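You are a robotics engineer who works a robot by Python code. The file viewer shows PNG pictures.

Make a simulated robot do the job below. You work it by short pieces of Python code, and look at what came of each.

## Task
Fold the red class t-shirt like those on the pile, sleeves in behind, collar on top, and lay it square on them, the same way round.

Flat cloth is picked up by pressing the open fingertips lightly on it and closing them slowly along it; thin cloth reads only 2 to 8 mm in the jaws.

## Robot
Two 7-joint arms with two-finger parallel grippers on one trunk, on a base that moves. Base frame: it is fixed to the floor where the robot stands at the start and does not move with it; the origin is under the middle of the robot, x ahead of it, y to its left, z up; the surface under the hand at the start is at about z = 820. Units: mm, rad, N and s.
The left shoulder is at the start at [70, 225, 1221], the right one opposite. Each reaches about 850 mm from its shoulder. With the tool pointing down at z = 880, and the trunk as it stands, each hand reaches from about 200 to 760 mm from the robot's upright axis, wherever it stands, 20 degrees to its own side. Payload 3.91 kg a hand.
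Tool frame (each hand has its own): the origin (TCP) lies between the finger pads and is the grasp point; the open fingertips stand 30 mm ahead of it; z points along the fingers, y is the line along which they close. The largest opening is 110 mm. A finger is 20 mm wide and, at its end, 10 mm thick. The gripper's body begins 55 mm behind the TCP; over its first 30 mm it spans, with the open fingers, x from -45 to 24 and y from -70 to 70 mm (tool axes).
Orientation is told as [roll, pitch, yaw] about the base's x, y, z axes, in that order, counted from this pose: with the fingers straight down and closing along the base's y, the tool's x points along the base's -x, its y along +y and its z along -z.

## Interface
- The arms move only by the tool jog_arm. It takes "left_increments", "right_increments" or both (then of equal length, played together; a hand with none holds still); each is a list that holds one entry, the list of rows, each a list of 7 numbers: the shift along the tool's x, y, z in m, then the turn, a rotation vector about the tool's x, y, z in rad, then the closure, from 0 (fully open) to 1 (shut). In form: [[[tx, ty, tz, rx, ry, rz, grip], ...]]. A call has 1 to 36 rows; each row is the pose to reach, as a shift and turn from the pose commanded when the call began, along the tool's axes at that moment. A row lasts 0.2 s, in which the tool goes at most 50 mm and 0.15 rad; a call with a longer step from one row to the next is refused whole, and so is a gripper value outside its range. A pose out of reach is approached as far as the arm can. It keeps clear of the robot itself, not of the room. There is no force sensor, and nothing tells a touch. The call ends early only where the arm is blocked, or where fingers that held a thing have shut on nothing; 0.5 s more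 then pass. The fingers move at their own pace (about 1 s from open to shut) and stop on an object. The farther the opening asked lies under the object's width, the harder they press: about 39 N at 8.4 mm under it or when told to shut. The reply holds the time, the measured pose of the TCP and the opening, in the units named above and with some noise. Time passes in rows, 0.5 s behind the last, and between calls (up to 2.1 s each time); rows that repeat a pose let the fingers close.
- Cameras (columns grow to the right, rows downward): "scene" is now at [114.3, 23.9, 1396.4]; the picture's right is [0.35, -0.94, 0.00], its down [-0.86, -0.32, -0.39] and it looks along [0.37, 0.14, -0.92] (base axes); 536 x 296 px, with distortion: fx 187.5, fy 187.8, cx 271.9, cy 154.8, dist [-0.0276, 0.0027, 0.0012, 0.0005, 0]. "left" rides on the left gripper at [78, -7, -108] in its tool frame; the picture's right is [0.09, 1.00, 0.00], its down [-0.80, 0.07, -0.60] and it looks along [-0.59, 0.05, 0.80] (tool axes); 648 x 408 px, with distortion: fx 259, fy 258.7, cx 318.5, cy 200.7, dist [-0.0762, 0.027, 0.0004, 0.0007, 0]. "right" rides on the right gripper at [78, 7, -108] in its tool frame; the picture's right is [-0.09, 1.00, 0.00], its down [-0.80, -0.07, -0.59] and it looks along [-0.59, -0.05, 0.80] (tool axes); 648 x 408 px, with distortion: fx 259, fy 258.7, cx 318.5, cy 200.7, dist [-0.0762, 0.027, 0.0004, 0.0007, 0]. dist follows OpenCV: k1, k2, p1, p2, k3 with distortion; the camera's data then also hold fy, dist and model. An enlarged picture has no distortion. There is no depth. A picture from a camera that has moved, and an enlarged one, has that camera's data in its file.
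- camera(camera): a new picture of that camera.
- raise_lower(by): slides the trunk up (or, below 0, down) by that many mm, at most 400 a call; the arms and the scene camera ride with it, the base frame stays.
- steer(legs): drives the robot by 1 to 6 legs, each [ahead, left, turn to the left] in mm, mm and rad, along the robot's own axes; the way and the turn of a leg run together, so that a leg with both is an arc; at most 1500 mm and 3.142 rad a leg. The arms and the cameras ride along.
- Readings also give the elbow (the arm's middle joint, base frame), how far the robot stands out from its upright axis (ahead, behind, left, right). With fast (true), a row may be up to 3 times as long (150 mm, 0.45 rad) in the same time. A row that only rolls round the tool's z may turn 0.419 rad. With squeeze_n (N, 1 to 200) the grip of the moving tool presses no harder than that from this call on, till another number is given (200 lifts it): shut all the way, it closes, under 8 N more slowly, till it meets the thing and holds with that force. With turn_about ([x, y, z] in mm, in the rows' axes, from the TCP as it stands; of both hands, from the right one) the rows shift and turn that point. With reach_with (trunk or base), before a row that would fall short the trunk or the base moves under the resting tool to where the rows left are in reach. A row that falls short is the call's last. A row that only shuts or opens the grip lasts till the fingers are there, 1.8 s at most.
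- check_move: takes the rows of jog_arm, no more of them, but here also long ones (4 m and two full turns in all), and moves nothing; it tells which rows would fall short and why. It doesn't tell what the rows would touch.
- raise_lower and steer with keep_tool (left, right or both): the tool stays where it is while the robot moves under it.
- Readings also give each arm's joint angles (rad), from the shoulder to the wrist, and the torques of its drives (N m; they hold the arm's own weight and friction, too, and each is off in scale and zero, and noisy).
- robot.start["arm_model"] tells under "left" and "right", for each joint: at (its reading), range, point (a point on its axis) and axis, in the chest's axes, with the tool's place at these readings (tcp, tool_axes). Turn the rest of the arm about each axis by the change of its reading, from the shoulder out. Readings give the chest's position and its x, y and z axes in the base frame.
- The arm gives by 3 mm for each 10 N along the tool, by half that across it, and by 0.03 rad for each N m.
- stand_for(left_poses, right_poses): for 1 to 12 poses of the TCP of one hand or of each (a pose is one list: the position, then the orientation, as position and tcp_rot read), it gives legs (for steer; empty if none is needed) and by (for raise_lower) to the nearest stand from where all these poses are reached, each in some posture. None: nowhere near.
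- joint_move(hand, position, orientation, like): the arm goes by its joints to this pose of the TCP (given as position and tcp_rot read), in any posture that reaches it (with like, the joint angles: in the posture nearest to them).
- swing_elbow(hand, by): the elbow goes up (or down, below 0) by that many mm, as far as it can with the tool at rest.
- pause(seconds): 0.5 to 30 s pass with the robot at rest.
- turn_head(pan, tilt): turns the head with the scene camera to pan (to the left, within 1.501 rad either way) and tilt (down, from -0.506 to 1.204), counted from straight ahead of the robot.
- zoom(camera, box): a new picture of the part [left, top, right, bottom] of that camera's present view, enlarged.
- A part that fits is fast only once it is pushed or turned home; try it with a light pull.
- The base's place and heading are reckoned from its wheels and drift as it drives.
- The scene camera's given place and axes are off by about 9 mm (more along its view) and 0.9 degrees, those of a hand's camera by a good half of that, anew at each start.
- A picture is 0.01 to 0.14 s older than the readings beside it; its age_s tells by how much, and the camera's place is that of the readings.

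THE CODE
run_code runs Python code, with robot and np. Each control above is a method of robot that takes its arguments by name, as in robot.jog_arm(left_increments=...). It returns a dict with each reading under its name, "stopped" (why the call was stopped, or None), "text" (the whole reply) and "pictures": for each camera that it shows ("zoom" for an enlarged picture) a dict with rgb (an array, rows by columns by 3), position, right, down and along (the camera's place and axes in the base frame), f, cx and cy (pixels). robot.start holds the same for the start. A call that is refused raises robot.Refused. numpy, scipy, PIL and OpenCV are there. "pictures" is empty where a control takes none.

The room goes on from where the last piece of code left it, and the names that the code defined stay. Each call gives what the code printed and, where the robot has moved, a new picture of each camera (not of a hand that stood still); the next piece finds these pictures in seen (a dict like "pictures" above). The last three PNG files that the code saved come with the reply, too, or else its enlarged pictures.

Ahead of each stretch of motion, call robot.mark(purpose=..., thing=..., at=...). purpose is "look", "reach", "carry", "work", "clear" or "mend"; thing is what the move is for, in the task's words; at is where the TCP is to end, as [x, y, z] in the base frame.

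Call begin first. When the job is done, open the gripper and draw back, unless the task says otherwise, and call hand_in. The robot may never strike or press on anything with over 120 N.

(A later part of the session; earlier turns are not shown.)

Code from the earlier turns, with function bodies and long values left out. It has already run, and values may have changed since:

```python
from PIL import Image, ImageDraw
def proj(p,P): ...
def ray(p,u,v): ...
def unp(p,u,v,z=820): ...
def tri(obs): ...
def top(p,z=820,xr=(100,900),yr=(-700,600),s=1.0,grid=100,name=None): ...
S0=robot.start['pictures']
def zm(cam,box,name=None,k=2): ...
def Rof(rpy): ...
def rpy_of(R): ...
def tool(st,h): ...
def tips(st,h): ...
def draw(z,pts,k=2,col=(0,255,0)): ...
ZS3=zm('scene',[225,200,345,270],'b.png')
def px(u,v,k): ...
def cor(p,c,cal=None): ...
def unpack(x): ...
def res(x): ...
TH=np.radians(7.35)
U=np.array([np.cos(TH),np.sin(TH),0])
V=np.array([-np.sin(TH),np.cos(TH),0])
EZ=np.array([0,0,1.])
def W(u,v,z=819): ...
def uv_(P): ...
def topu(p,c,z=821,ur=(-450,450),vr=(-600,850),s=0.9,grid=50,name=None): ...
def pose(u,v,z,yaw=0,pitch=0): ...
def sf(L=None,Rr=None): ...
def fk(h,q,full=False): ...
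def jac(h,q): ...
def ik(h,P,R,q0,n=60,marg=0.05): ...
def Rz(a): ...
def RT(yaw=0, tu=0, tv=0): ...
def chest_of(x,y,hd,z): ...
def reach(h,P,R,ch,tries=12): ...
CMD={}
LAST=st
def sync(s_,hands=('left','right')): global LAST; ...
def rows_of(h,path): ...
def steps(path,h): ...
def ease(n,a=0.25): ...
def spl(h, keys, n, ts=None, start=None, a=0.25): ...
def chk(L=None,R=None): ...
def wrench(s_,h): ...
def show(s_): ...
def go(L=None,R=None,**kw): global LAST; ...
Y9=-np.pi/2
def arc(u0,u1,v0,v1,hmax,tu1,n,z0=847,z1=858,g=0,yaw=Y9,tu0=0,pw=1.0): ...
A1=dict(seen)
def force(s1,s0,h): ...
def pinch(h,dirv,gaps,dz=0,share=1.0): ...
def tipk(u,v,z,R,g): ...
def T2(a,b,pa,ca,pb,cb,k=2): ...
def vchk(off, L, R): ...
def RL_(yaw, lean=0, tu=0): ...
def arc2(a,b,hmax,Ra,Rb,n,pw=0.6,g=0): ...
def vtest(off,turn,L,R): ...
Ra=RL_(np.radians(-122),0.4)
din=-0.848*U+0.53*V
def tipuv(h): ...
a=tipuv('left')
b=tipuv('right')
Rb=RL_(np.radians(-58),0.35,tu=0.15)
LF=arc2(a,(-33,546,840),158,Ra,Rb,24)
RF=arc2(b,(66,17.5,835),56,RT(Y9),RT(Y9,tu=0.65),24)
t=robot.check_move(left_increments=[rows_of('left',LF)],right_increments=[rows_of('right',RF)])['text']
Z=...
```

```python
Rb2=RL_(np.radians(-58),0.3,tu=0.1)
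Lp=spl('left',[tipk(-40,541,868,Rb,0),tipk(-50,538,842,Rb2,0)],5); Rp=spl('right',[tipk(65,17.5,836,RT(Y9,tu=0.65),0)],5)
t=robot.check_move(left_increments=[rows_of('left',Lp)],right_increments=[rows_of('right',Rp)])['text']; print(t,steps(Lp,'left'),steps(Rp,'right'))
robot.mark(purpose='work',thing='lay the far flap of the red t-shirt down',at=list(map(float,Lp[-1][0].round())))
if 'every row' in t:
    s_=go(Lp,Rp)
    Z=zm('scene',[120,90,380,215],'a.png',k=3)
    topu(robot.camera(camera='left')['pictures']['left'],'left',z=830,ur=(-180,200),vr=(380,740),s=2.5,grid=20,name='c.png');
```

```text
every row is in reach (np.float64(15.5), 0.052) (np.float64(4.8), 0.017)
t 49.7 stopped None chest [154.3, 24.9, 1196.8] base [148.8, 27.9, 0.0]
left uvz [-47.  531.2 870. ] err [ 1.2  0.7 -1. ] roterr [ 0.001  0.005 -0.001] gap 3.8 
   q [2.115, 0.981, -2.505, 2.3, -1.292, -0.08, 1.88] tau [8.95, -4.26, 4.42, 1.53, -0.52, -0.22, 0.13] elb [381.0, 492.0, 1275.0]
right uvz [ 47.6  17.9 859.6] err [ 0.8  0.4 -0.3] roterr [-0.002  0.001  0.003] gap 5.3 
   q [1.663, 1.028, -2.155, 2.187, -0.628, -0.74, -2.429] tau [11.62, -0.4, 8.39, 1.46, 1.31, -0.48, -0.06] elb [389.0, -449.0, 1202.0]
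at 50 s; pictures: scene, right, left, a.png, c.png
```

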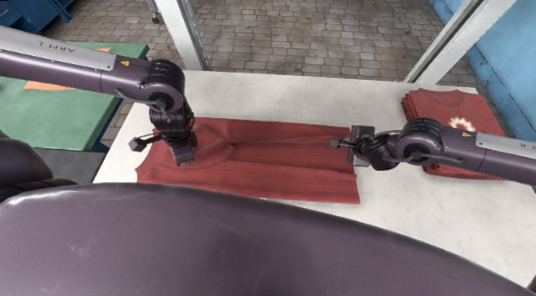

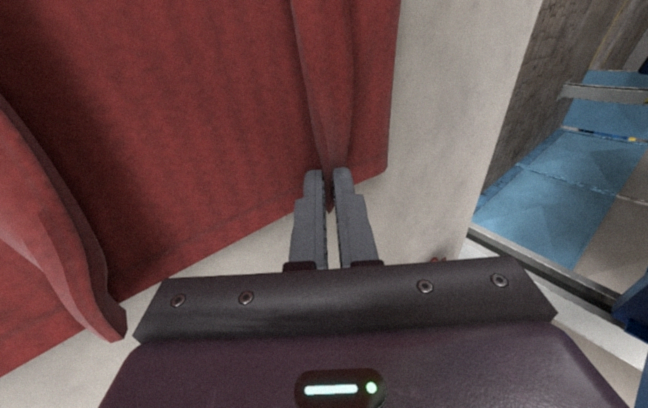

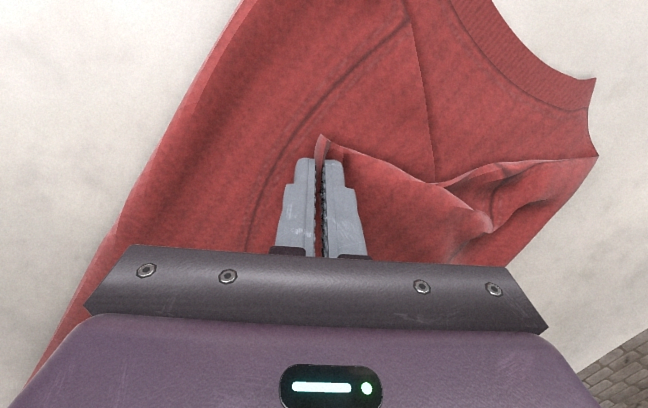

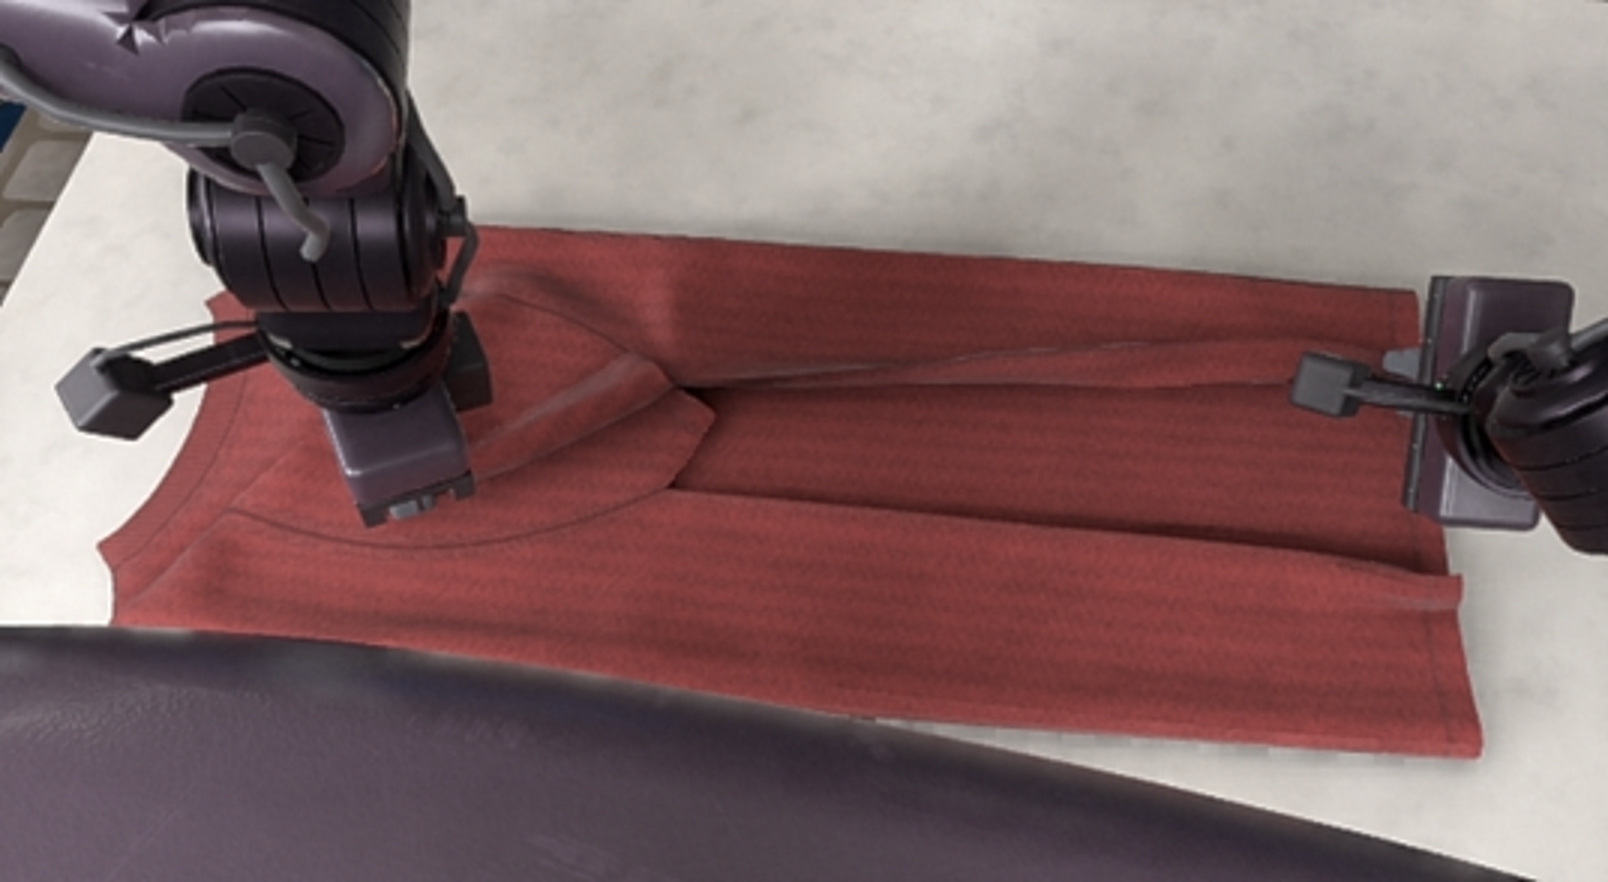

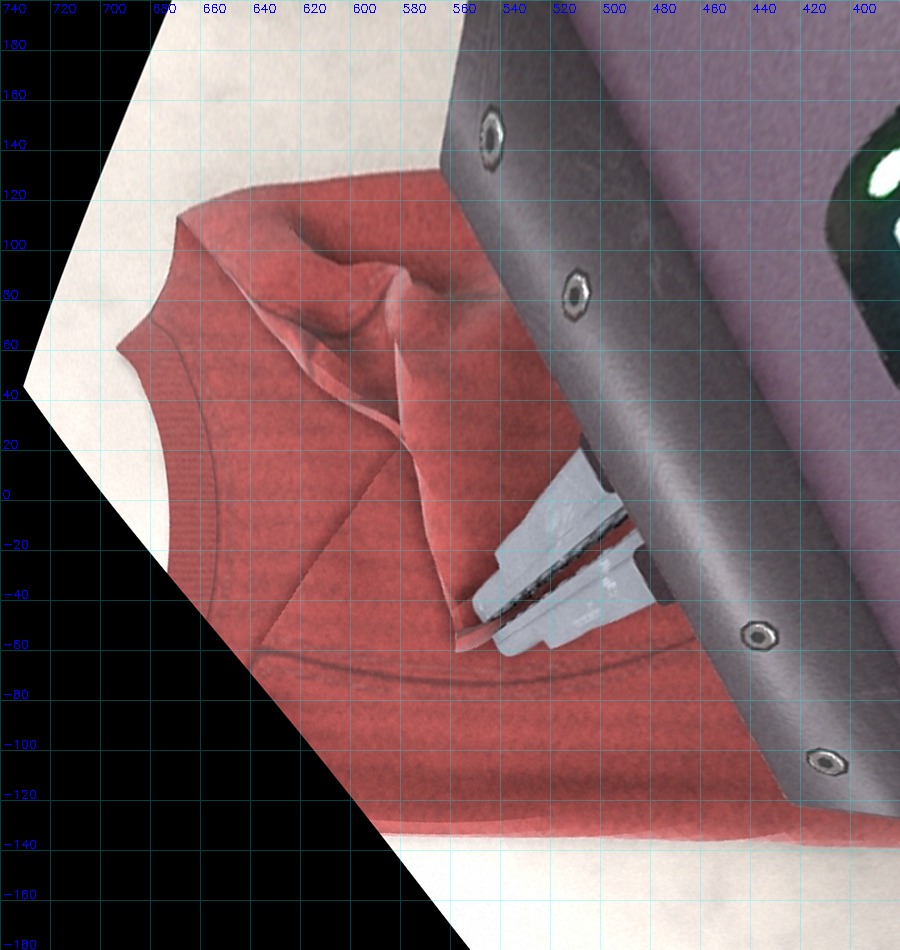

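```python
R1=RL_(np.radians(-58),0.15); R2=RL_(np.radians(-58),0.1,tu=-0.1)
Lp=[tipk(-50,538,841,Rb2,18)]*2+spl('left',[tipk(-72,518,838,R1,18),tipk(-100,495,839,R2,18),tipk(-95,470,900,RL_(np.radians(-40),0.0),40)],11,ts=[0,.3,.6,1],start=tipk(-50,538,841,Rb2,18))
RRe=RT(Y9,tu=0.65)
Rp=[tipk(65,17.5,837,RRe,16)]*2+spl('right',[tipk(35,17.5,834,RT(Y9,tu=0.35),16),tipk(5,17.5,832,RT(Y9,tu=0.1),16),tipk(-25,17.5,900,RT(Y9+0.1),30)],11,ts=[0,.3,.6,1],start=tipk(65,17.5,837,RRe,16))
t=robot.check_move(left_increments=[rows_of('left',Lp)],right_increments=[rows_of('right',Rp)])['text']; print(t,steps(Lp,'left'),steps(Rp,'right'))
robot.mark(purpose='clear',thing='far flap of the red t-shirt',at=list(map(float,Lp[-1][0].round())))
if 'every row' in t:
    s_=go(Lp,Rp)
    Z=zm('scene',[120,90,380,215],'a.png',k=3)
    topu(robot.camera(camera='left')['pictures']['left'],'left',z=830,ur=(-180,200),vr=(300,740),s=2.5,grid=20,name='c.png');
```

```text
left hand would fall short: row 11, 12, 13 (row 11: joint 4 at its end (1 is at the shoulder); short by 7.0 mm and 0.035 rad; the last pose is in reach with the trunk moved by 50.0 mm; with reach_with the robot looks for a place from which the rows are in reach) (np.float64(20.9), 0.105) (np.float64(23.5), 0.111)
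at 50 s; pictures: scene
```

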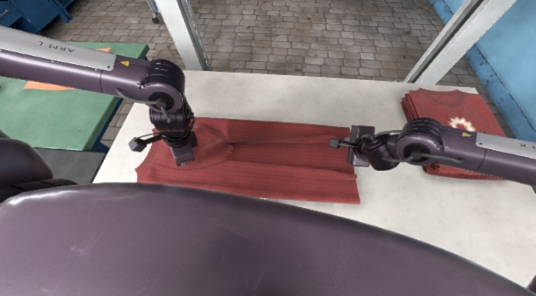

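```python
R1=RL_(np.radians(-58),0.18,tu=-0.05); R2=RL_(np.radians(-58),0.15,tu=-0.2)
Lp=[tipk(-50,538,841,Rb2,18)]*2+spl('left',[tipk(-72,518,838.5,R1,18),tipk(-100,495,840,R2,18),tipk(-85,465,885,RL_(np.radians(-42),0.1,tu=-0.25),40)],11,ts=[0,.3,.62,1],start=tipk(-50,538,841,Rb2,18))
t=robot.check_move(left_increments=[rows_of('left',Lp)],right_increments=[rows_of('right',Rp)])['text']; print(t,steps(Lp,'left'),steps(Rp,'right'))
robot.mark(purpose='clear',thing='far flap of the red t-shirt',at=list(map(float,Lp[-1][0].round())))
if 'every row' in t:
    s_=go(Lp,Rp)
    Z=zm('scene',[120,90,380,215],'a.png',k=3)
    topu(robot.camera(camera='left')['pictures']['left'],'left',z=830,ur=(-180,200),vr=(300,740),s=2.5,grid=20,name='c.png');
```

```text
every row is in reach (np.float64(17.8), 0.086) (np.float64(23.5), 0.111)
t 52.7 stopped None chest [154.5, 24.9, 1197.1] base [148.7, 27.9, 0.0]
left uvz [-74.6 463.8 912.2] err [ 0.8  0.8 -1.2] roterr [-0.002  0.002 -0.   ] gap 38.4 
   q [2.079, 0.965, -2.278, 2.283, -1.321, 0.337, 2.155] tau [9.43, -3.53, 5.49, 0.65, -0.31, 0.13, 0.08] elb [387.0, 487.0, 1275.0]
right uvz [-24.9  18.1 929.6] err [ 0.1  0.6 -0.4] roterr [ 0.001  0.002 -0.001] gap 30.4 
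   q [1.99, 0.862, -2.07, 2.143, -1.279, 0.133, -2.138] tau [12.11, -1.73, 8.78, -1.59, -0.09, -0.18, -0.03] elb [414.0, -417.0, 1273.0]
at 53 s; pictures: scene, right, left, a.png, c.png
```

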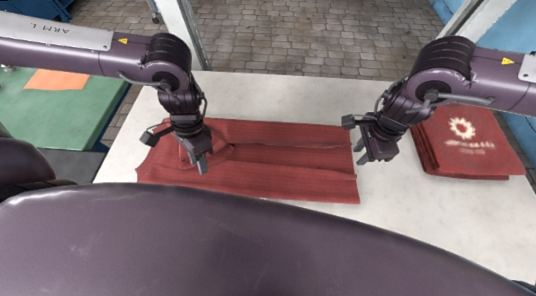

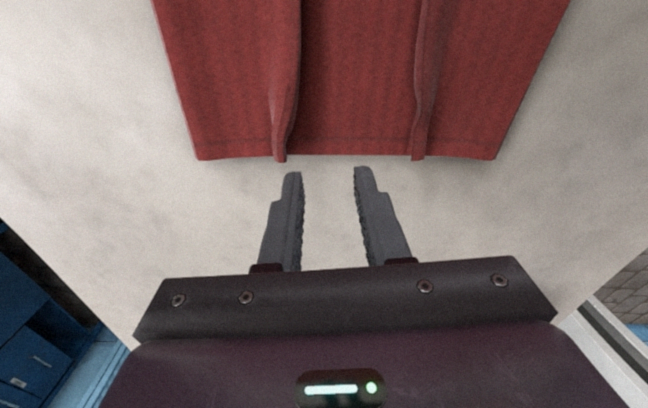

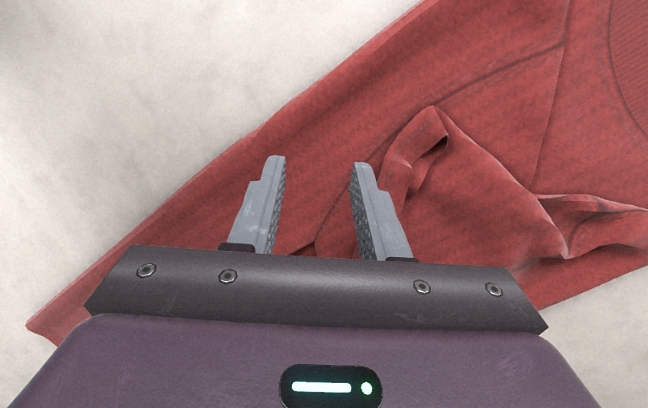

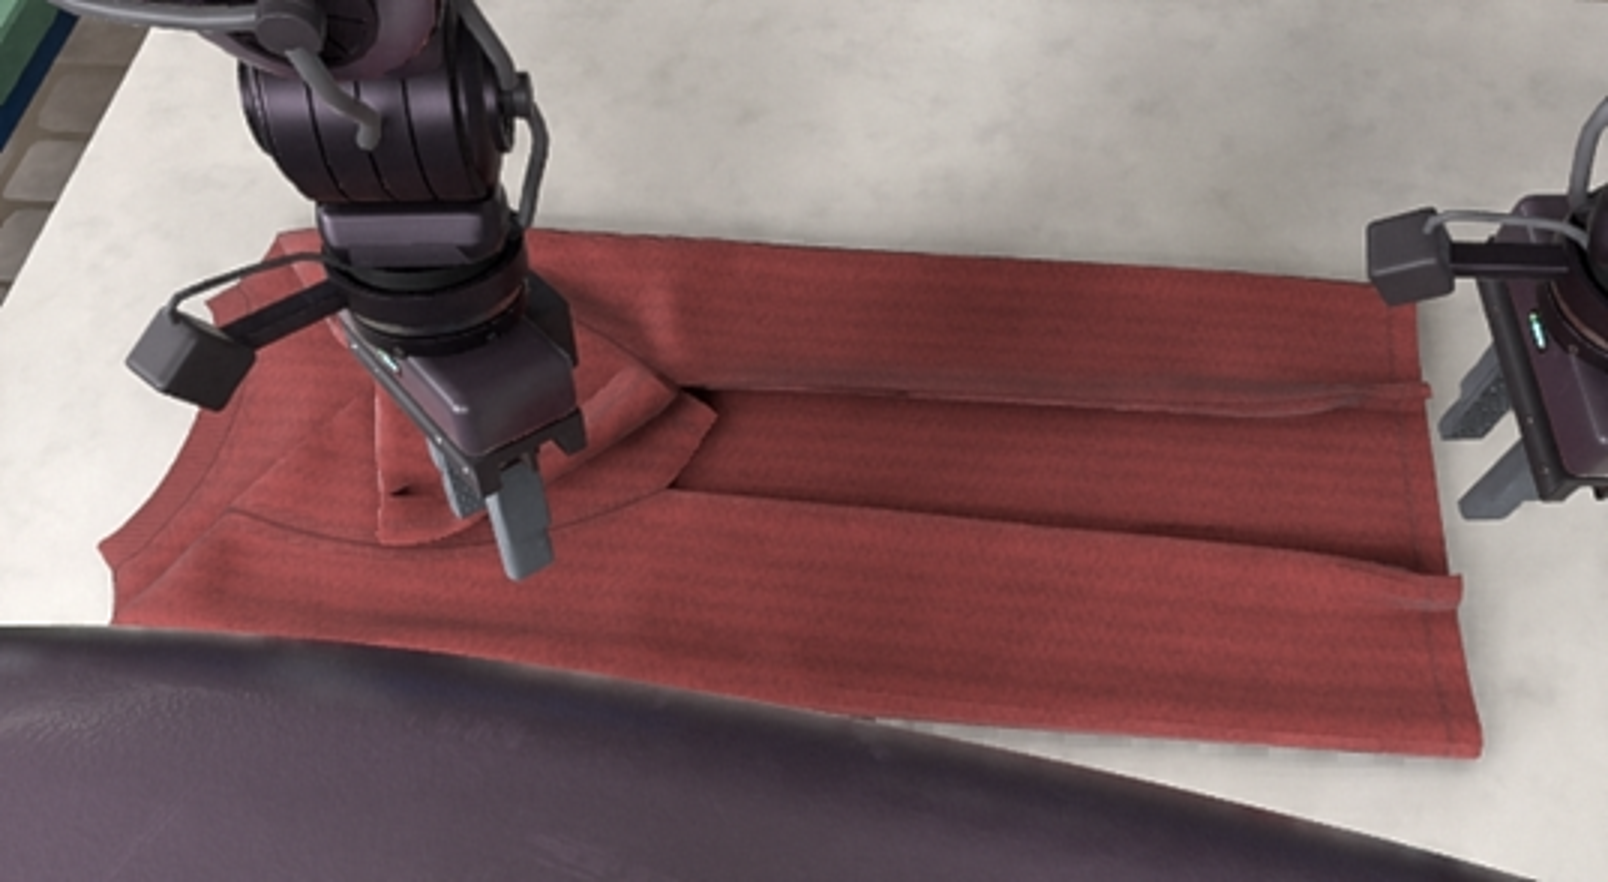

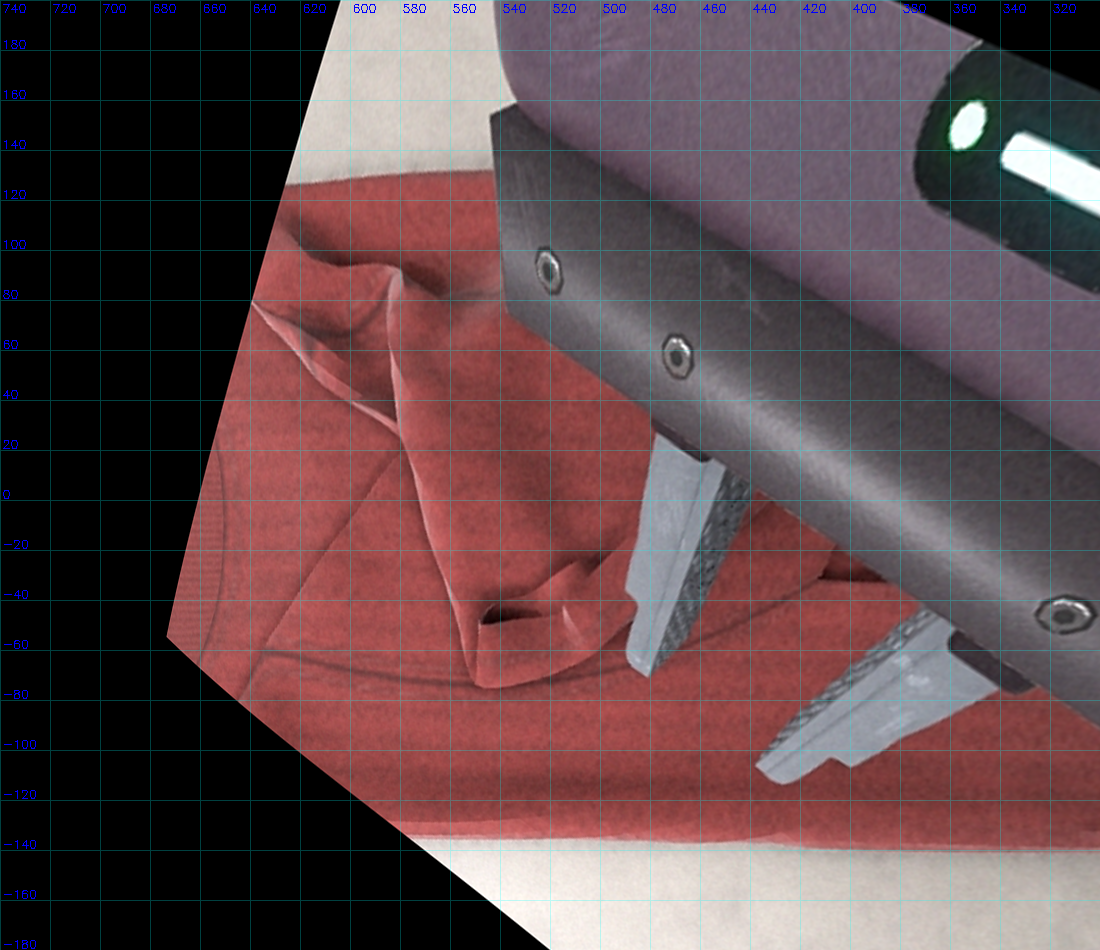

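```python
Zr=zm('right',[170,0,560,200],'a.png')
Zl=zm('left',[360,80,648,290],'b.png')
Zs=zm('scene',[215,120,365,205],'c.png')
```

```text
at 53 s; pictures: a.png, b.png, c.png
```

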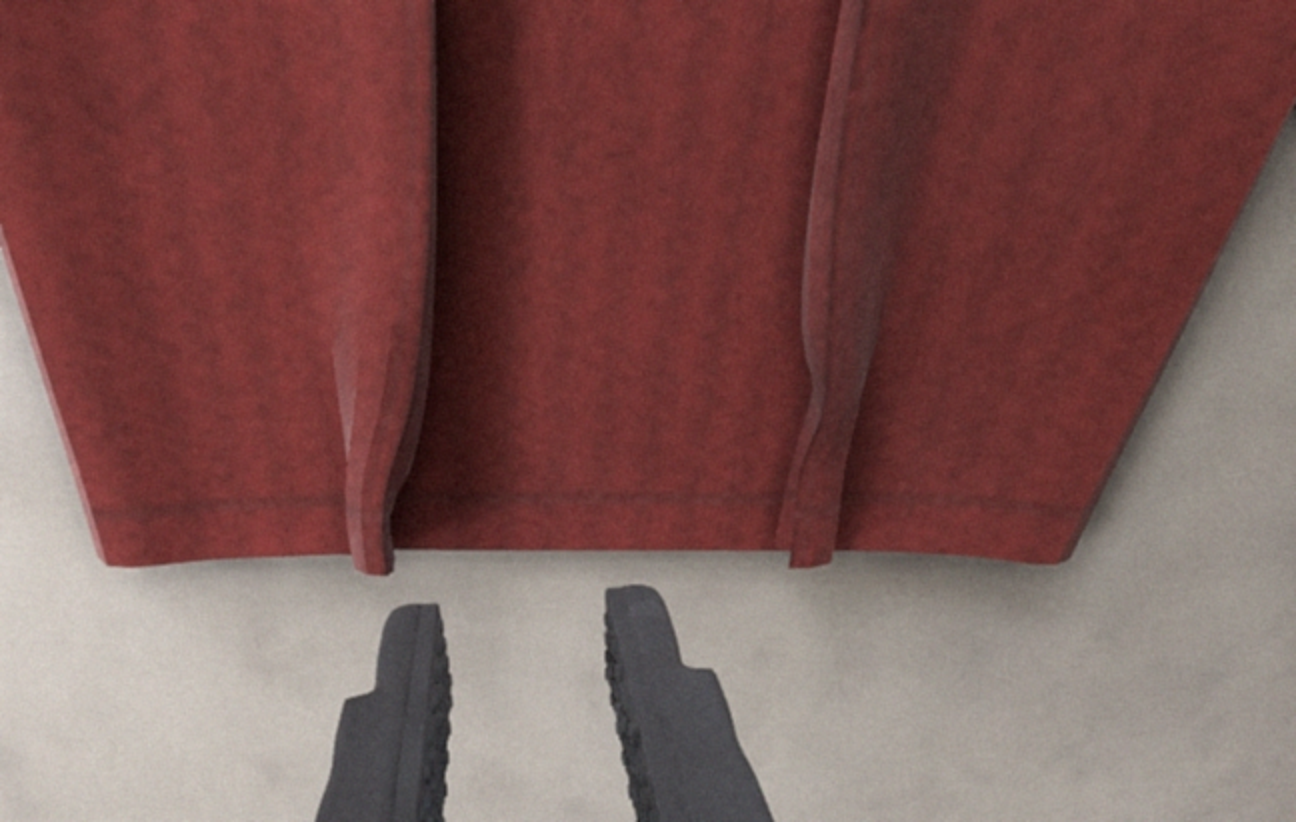

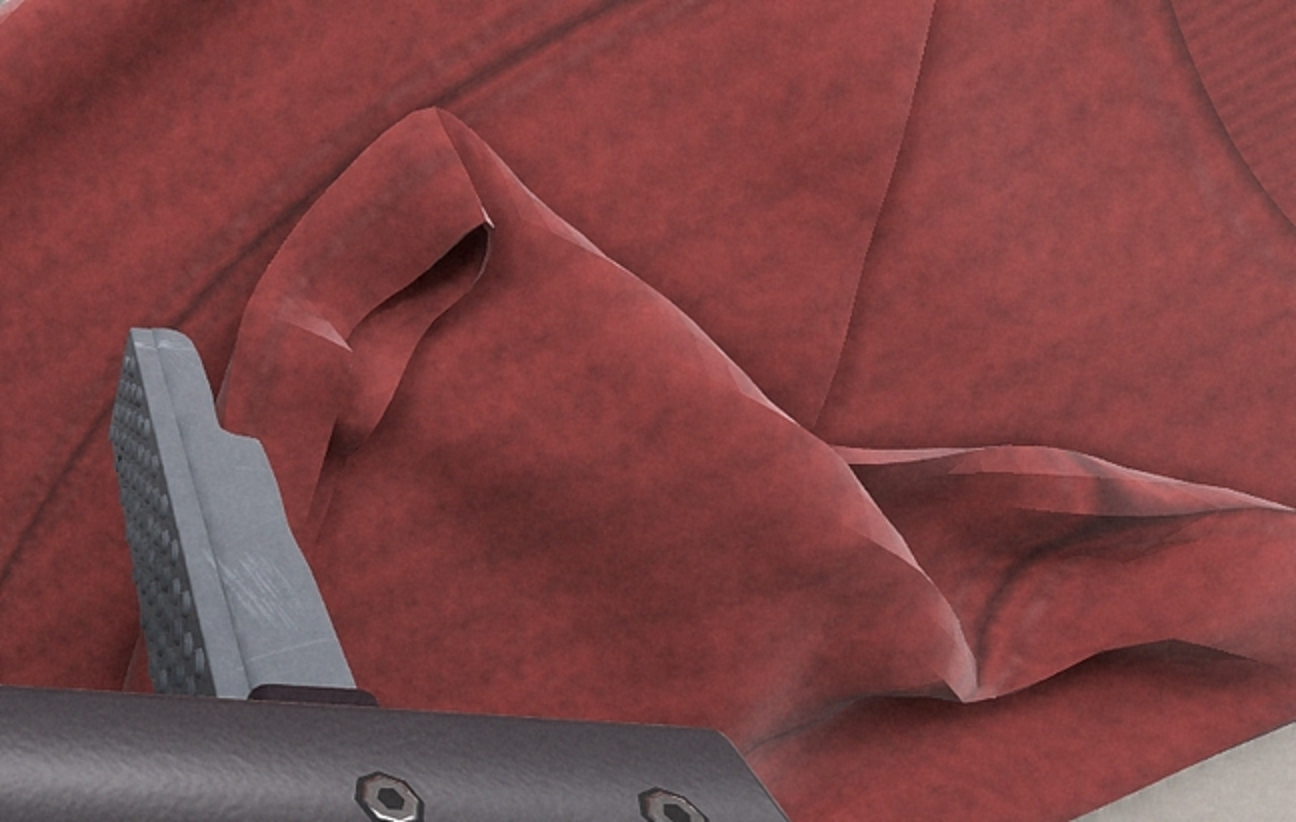

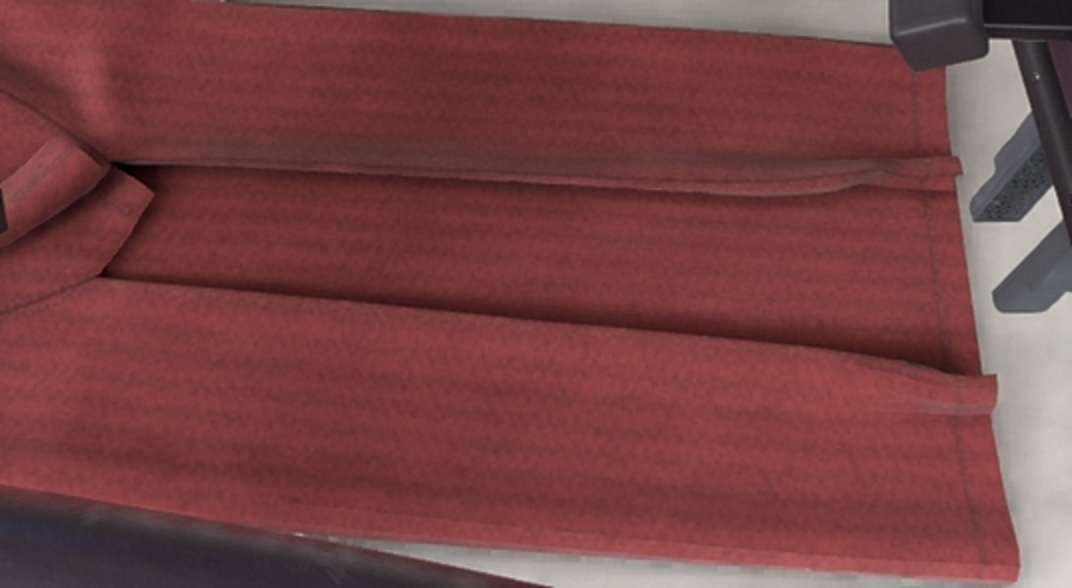

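```python
def b2uv(a,l):
    x,y,hd=LAST['robot x, y, heading']; return uv_(np.array([x,y,0])+Rz(hd)@np.array([a,l,0]))[:2].round()
print('now',b2uv(0,0))
import re,ast
def sfq(L=None,R=None):
    t=sf(L,R); m=re.search(r'legs: (.*)',t)
    try:
        legs=ast.literal_eval(m.group(1)); return t.replace('\n',' '),[b2uv(*l[:2]) for l in legs[:1]]
    except Exception: return t
for v in (650,750,850,950):
    print(v,sfq([pose(200,v+300,870,np.pi,-0.2)],[pose(150,v-100,870,np.pi,-0.2)]))
for v in (-300,-400,-500,-600):
    print(v,sfq([pose(200,v+100,870,np.pi,-0.2)],[pose(150,v-300,870,np.pi,-0.2)]))
Image.fromarray(A1['scene']['rgb'][130:296,400:536]).resize((816,996),Image.BICUBIC).save('a.png')
```

```text
now [-394.  268.]
650 legs: None
by: None
750 legs: None
by: None
850 legs: None
by: None
950 legs: None
by: None
-300 ('legs: [[75.0, -450.0, 0.0]] by: -100.0', [array([-377., -188.])])
-400 ('legs: [[675.0, -1050.0, 0.0], [0.0, 0.0, -0.262]] by: 100.0', [array([ 141., -860.])])
-500 ('legs: [[675.0, -1050.0, 0.0]] by: 100.0', [array([ 141., -860.])])
-600 ('legs: [[675.0, -1050.0, 0.0]] by: 100.0', [array([ 141., -860.])])
at 53 s; pictures: scene, a.png
```

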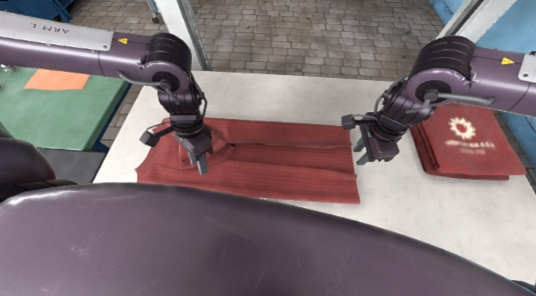

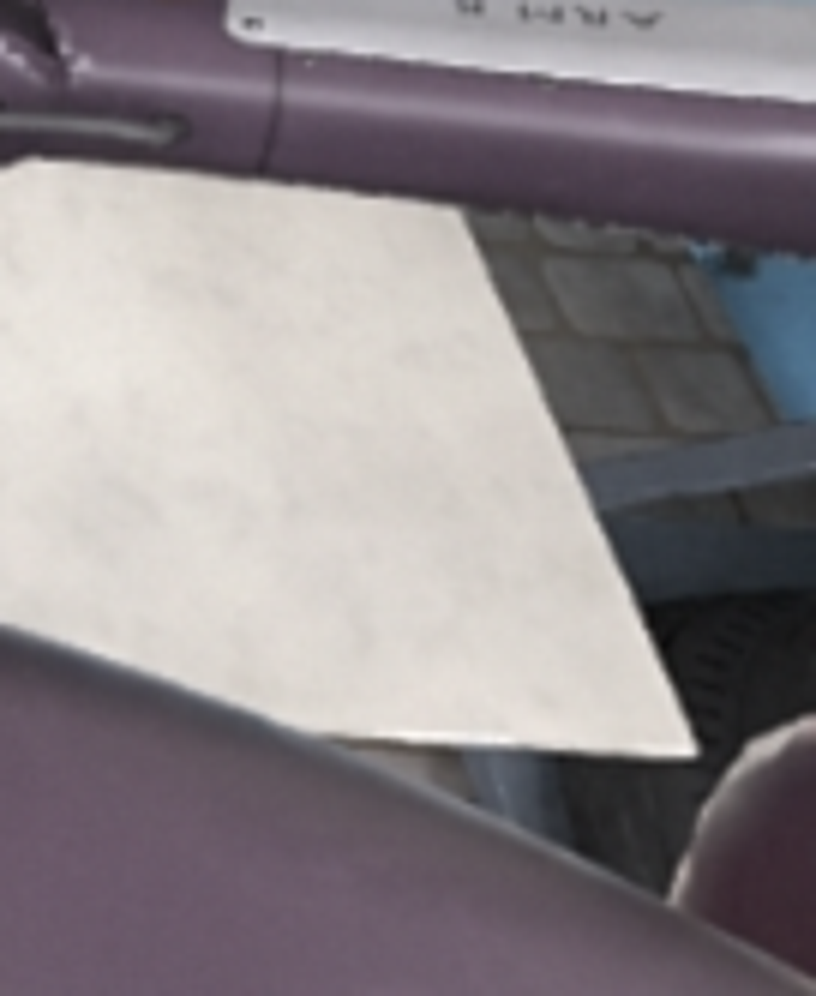

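```python
c=cor(ZS3,'scene')
for u,v in ((945,402),(925,388)): print('leg foot',uv_(unp(c,*px(u,v,2),0)).round())
pl=cor(A1['left'],'left')
for u,v in ((249,43),(226,44),(186,62),(165,101),(167,135)): print('base',[unp(pl,u,v,zz)[:2].round() for zz in(200,250)])
for v in (400,450,500,550,600,650):
    print(v,sfq([pose(150,v+300,870,np.pi,-0.2)],[pose(100,v+100,870,np.pi,-0.2)]))
for v in (620,660,700,740):
    print(v,sfq([pose(112,v,870,np.pi,-0.3)],[pose(-126,v,870,np.pi,0)]))
topu(S0['scene'],'scene',z=820,ur=(-600,400),vr=(600,1500),s=0.9,grid=100,name='c.png');
```

```text
leg foot [-369. -521.    0.]
leg foot [-350. -519.    0.]
base [array([-27., 262.]), array([-16., 268.])]
base [array([-90., 247.]), array([-75., 254.])]
base [array([-203.,  177.]), array([-181.,  188.])]
base [array([-276.,   49.]), array([-250.,   68.])]
base [array([-281.,  -68.]), array([-255.,  -42.])]
400 ('legs: [[0.0, 150.0, 0.0], [0.0, 0.0, 0.262]] by: -100.0', [array([-375.,  417.])])
450 ('legs: [[0.0, 150.0, 0.0], [0.0, 0.0, 0.262]] by: -100.0', [array([-375.,  417.])])
500 legs: None
by: None
550 legs: None
by: None
600 legs: None
by: None
650 legs: None
by: None
620 ('legs: [[-75.0, 150.0, 0.0], [0.0, 0.0, 0.262]] by: 100.0', [array([-449.,  426.])])
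660 legs: None
by: None
700 legs: None
by: None
740 legs: None
by: None
at 53 s; pictures: scene, c.png
```

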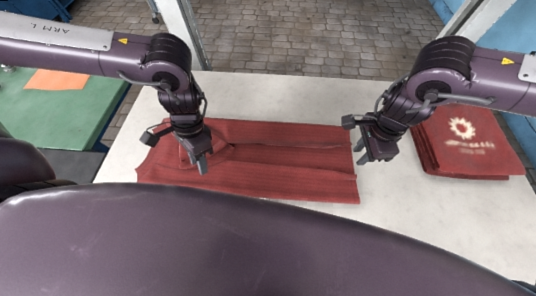

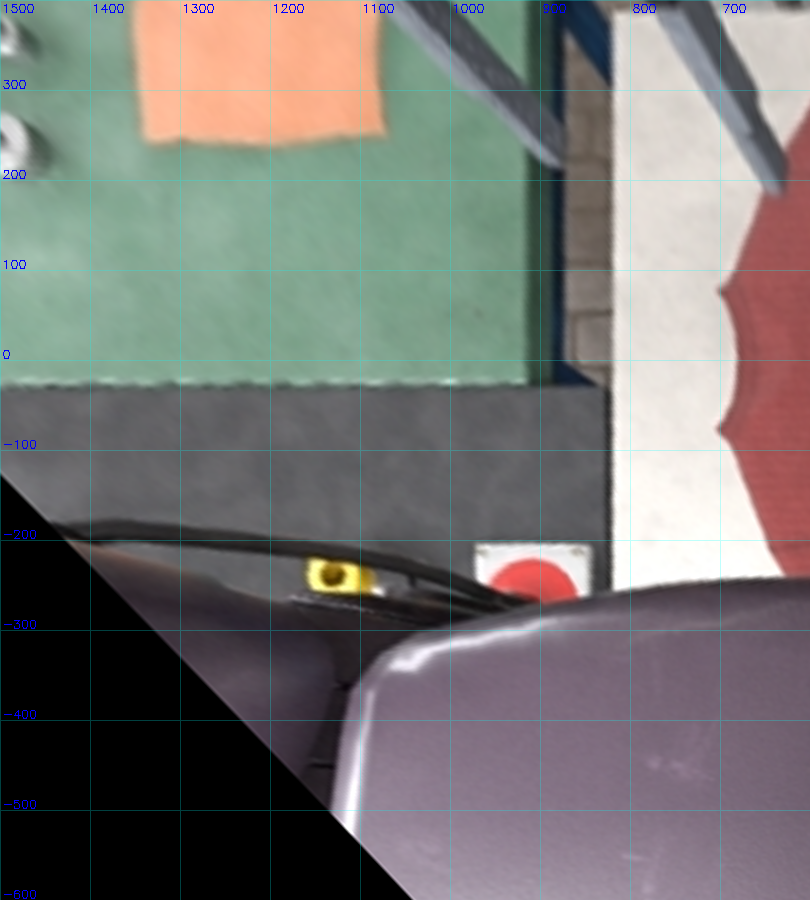

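```python
def torob(path,stand):
    u,v,hd,cz=stand; b=np.r_[LAST['robot x, y, heading'][:2],0]; h0=LAST['robot x, y, heading'][2]
    Q=Rz(h0-(TH+hd)); o=W(u,v,0); dz=cz-LAST['chest position'][2]
    return [(Q@(P-o-dz*EZ)+b,Q@Rm,g) for P,Rm,g in path]
def vt(L,R,tag=''):
    kw={}
    if L: kw['left_increments']=[rows_of('left',L)]
    if R: kw['right_increments']=[rows_of('right',R)]
    try: t=robot.check_move(**kw)['text']
    except robot.Refused as e: t=str(e)
    print(tag,t.replace('; with reach_with the robot looks for a place from which the rows are in reach','').replace(' (1 is at the shoulder)',''))
PI=-np.pi
def hpath(u,lean,tvend,d):
    R=lambda tv:RT(PI+1e-3,tu=lean,tv=tv)
    a=[tipk(u,28,880,RT(-2.4,tu=lean),40),tipk(u,28,870,R(0),40),tipk(u,28,824,R(0),40),tipk(u,46,824,R(0),0),tipk(u,80,910,R(0),0),tipk(u,130,990,R(0),0),tipk(u,180,1030,R(0),0)]
    b=[tipk(u,180+d,1030,R(0),0),tipk(u,550,980,R(tvend*.4),0),tipk(u,600,910,R(tvend*.8),0),tipk(u,628,845,R(tvend),0),tipk(u,640,845,R(tvend),20),tipk(u,630,900,R(tvend),20)]
    return a,b
for (u,hd,cz,v1,lean,tv) in ((-420,0,1320,110,0.35,0.3),(-420,0,1290,110,0.35,0.3),(-420,0,1350,110,0.35,0.3),(-405,0,1320,110,0.25,0.3),(-440,0,1300,110,0.4,0.3),(-405,-TH,1320,130,0.25,0.35)):
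    d=430-v1
    la,lb=hpath(112,lean,tv*0.3,d); ra,rb=hpath(-126,0,tv,d)
    S1=(u,v1,hd,cz);S2=(u,430,hd,cz)
    vt(torob(la,S1)+torob(lb,S2),torob(ra,S1)+torob(rb,S2),str((u,round(hd,2),cz,v1,lean,tv)))
```

```text
(-420, 0, 1320, 110, 0.35, 0.3) left hand would fall short: row 1 (row 1: the arm would meet the other arm; short by 102.0 mm and 0.471 rad; another posture of the arm reaches the last pose)
right hand would fall short: row 1 (row 1: the arm would meet the other arm; short by 49.0 mm and 0.244 rad; the last pose is in reach with the trunk moved by 50.0 mm)
(-420, 0, 1290, 110, 0.35, 0.3) every row is in reach
(-420, 0, 1350, 110, 0.35, 0.3) left hand would fall short: row 1 (row 1: the arm would meet the other arm; short by 103.0 mm and 0.454 rad; another posture of the arm reaches the last pose)
right hand would fall short: row 1 (row 1: the arm would meet the other arm; short by 54.0 mm and 0.244 rad; the last pose is in reach with the trunk moved by 50.0 mm)
(-405, 0, 1320, 110, 0.25, 0.3) every row is in reach
(-440, 0, 1300, 110, 0.4, 0.3) left hand would fall short: row 1 (row 1: the arm would meet the other arm; short by 111.0 mm and 0.506 rad; another posture of the arm reaches the last pose)
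right hand would fall short: row 1 (row 1: the arm would meet the other arm; short by 44.0 mm and 0.244 rad; the last pose is in reach with the trunk moved by 50.0 mm)
(-405, np.float64(-0.13), 1320, 130, 0.25, 0.35) every row is in reach
at 53 s; pictures: scene
```

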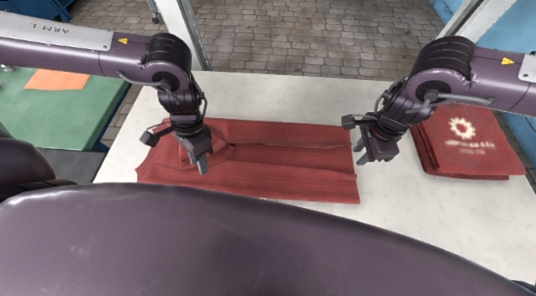

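```python
Rs=RL_(np.radians(-136),-0.1); Rs2=RL_(np.radians(-136),-0.25); d=np.array([-0.72,-0.69]); c0=np.array([8,516])
k=[tipk(-25,500,880,RL_(np.radians(-100),0,tu=-0.1),60),tipk(*(c0-6*d),855,Rs,70),tipk(*(c0+6*d),837,Rs,70),tipk(*(c0+55*d),836,Rs2,70),tipk(*(c0+112*d),836,Rs2,70),tipk(*(c0+128*d),855,Rs2,64),tipk(-20,390,900,RL_(np.radians(-150),-0.1),45)]
Lp=spl('left',k,30,ts=[0,.24,.39,.46,.59,.75,.84,1],a=0.08)
t=robot.check_move(left_increments=[rows_of('left',Lp)])['text']; print(t,steps(Lp,'left'))
robot.mark(purpose='mend',thing='smooth the doubled cuff of the far sleeve',at=list(map(float,Lp[-1][0].round())))
if 'every row' in t and steps(Lp,'left')[1]<0.4:
    go(Lp,fast=steps(Lp,'left')[1]>0.149)
    Z=zm('scene',[120,90,380,215],'a.png',k=3)
```

```text
every row is in reach (np.float64(23.1), 0.154)
t 59.3 stopped None chest [154.6, 24.7, 1197.0] base [148.7, 27.9, 0.0]
left uvz [-17.2 391.4 929. ] err [ 0.2 -0.1 -0.9] roterr [ 0.003 -0.     0.003] gap 46.4 
   q [1.944, 0.888, -2.007, 2.238, -1.279, 0.183, 0.401] tau [11.06, -1.42, 6.27, 0.79, 0.12, -0.16, 0.15] elb [413.0, 470.0, 1263.0]
right uvz [-25.  18. 930.] err [0.  0.5 0. ] roterr [ 0.001  0.002 -0.001] gap 30.4 
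   q [1.991, 0.862, -2.068, 2.143, -1.281, 0.133, -2.136] tau [12.48, -1.6, 8.87, -2.27, 0.08, -0.09, -0.08] elb [414.0, -417.0, 1273.0]
at 59 s; pictures: scene, left, a.png
```

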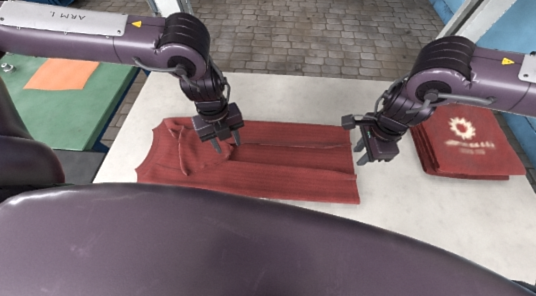

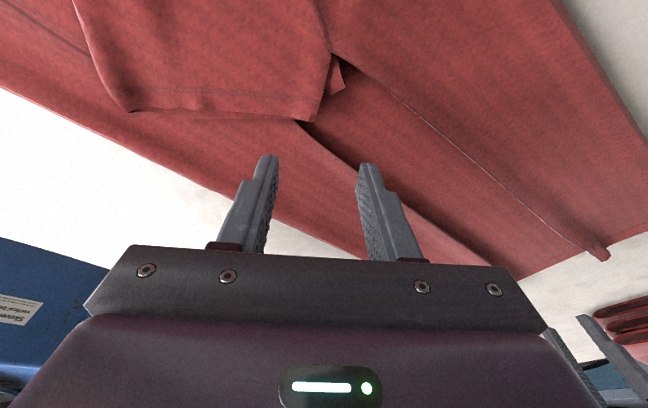

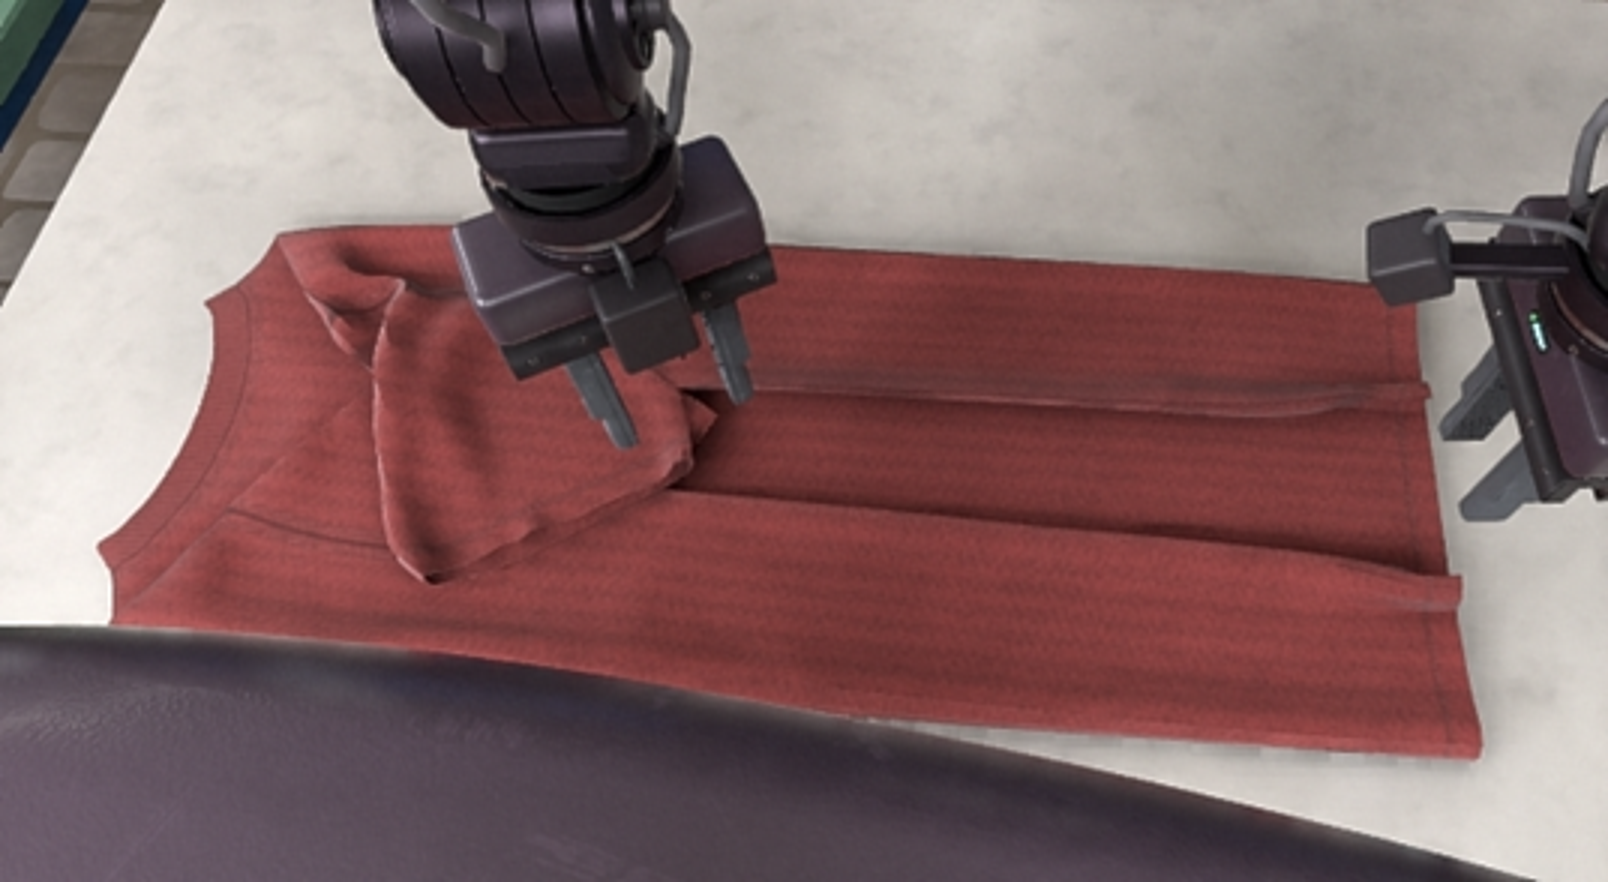

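```python
robot.mark(purpose='reach',thing='hem corners of the red t-shirt',at=list(map(float,W(100,28,910).round())))
s_=robot.raise_lower(by=120); sync(s_)
s_=robot.steer(legs=[[-1,-153,0.128]]); sync(s_); show(s_); print(b2uv(0,0))
RLh=RT(PI+1e-3,tu=0.25); RRh=RT(PI+1e-3)
Lp=spl('left',[tipk(85,170,975,RT(-2.9,tu=0.15),44),tipk(112,28,880,RLh,44)],16); Rp=spl('right',[tipk(-110,-40,965,RT(-2.2),38),tipk(-126,26,880,RRh,44)],16,ts=[0,.5,1])
t=robot.check_move(left_increments=[rows_of('left',Lp)],right_increments=[rows_of('right',Rp)])['text']; print(t,steps(Lp,'left'),steps(Rp,'right'))
if 'every row' in t and not s_['stopped']: go(Lp,Rp)
```

```text
t 62.6 stopped None chest [163.6, -135.7, 1317.1] base [158.7, -126.8, 0.13]
left uvz [ -48.6  282.3 1049.4] err [0. 0. 0.] roterr [0. 0. 0.] gap 46.4 
   q [1.943, 0.897, -2.007, 2.238, -1.281, 0.182, 0.393] tau [11.52, -1.06, 5.89, 0.66, -0.05, -0.16, 0.1] elb [358.0, 348.0, 1382.0]
right uvz [  -7.1  -88.9 1049. ] err [0. 0. 0.] roterr [0. 0. 0.] gap 30.4 
   q [1.99, 0.853, -2.066, 2.142, -1.279, 0.134, -2.129] tau [12.04, -2.62, 9.08, -1.3, 0.08, -0.07, -0.04] elb [479.0, -532.0, 1394.0]
[-404.  113.]
every row is in reach (np.float64(29.4), 0.076) (np.float64(21.7), 0.149)
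t 66.9 stopped None chest [163.8, -130.5, 1316.3] base [158.7, -126.7, 0.13]
left uvz [104.4  31.2 909.5] err [-0.2  3.2  0.4] roterr [-0.     0.002  0.005] gap 43.3 
   q [1.569, -0.162, -2.121, 1.213, -1.014, -0.068, -0.141] tau [16.41, -0.5, 5.97, -0.89, 0.01, -0.41, 0.14] elb [498.0, 75.0, 1305.0]
right uvz [-125.4   28.7  910.3] err [0.6 2.7 0.3] roterr [-0.     0.002 -0.002] gap 42.2 
   q [1.475, 0.445, -2.046, 2.168, -1.18, -0.356, 0.103] tau [12.14, -0.71, 7.33, 2.31, -0.02, -0.13, -0.07] elb [545.0, -421.0, 1281.0]
at 67 s; pictures: scene, right, left
```

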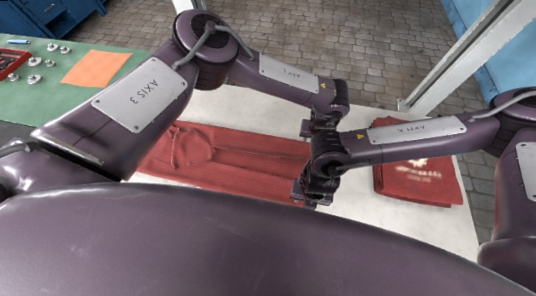

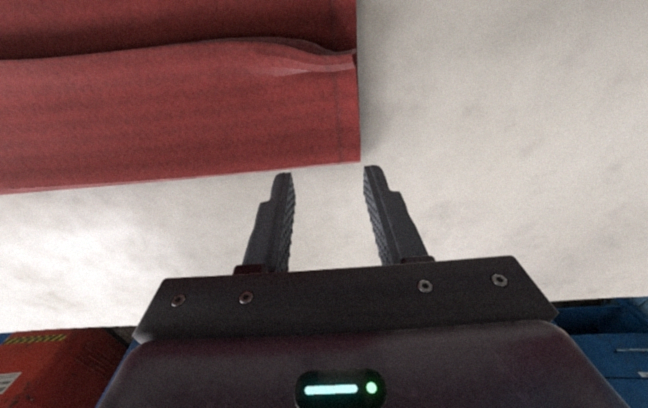

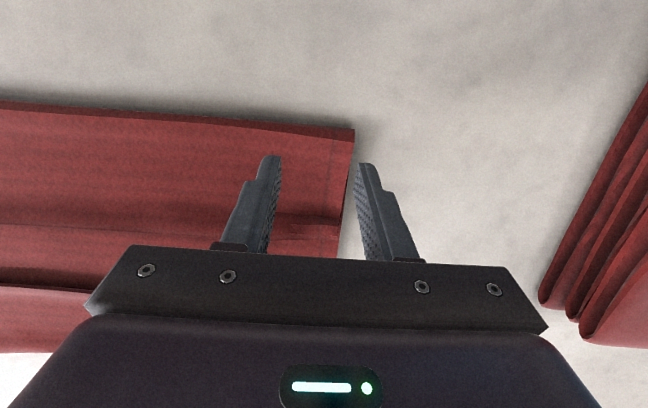

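```python
sync(LAST); A2=dict(seen)
topu(seen['left'],'left',z=826,ur=(20,180),vr=(-60,140),s=4,grid=20,name='a.png')
topu(seen['right'],'right',z=826,ur=(-200,-20),vr=(-60,140),s=4,grid=20,name='b.png')
Zp=zm('left',[500,40,648,380],'c.png')
```

```text
at 67 s; pictures: a.png, b.png, c.png
```

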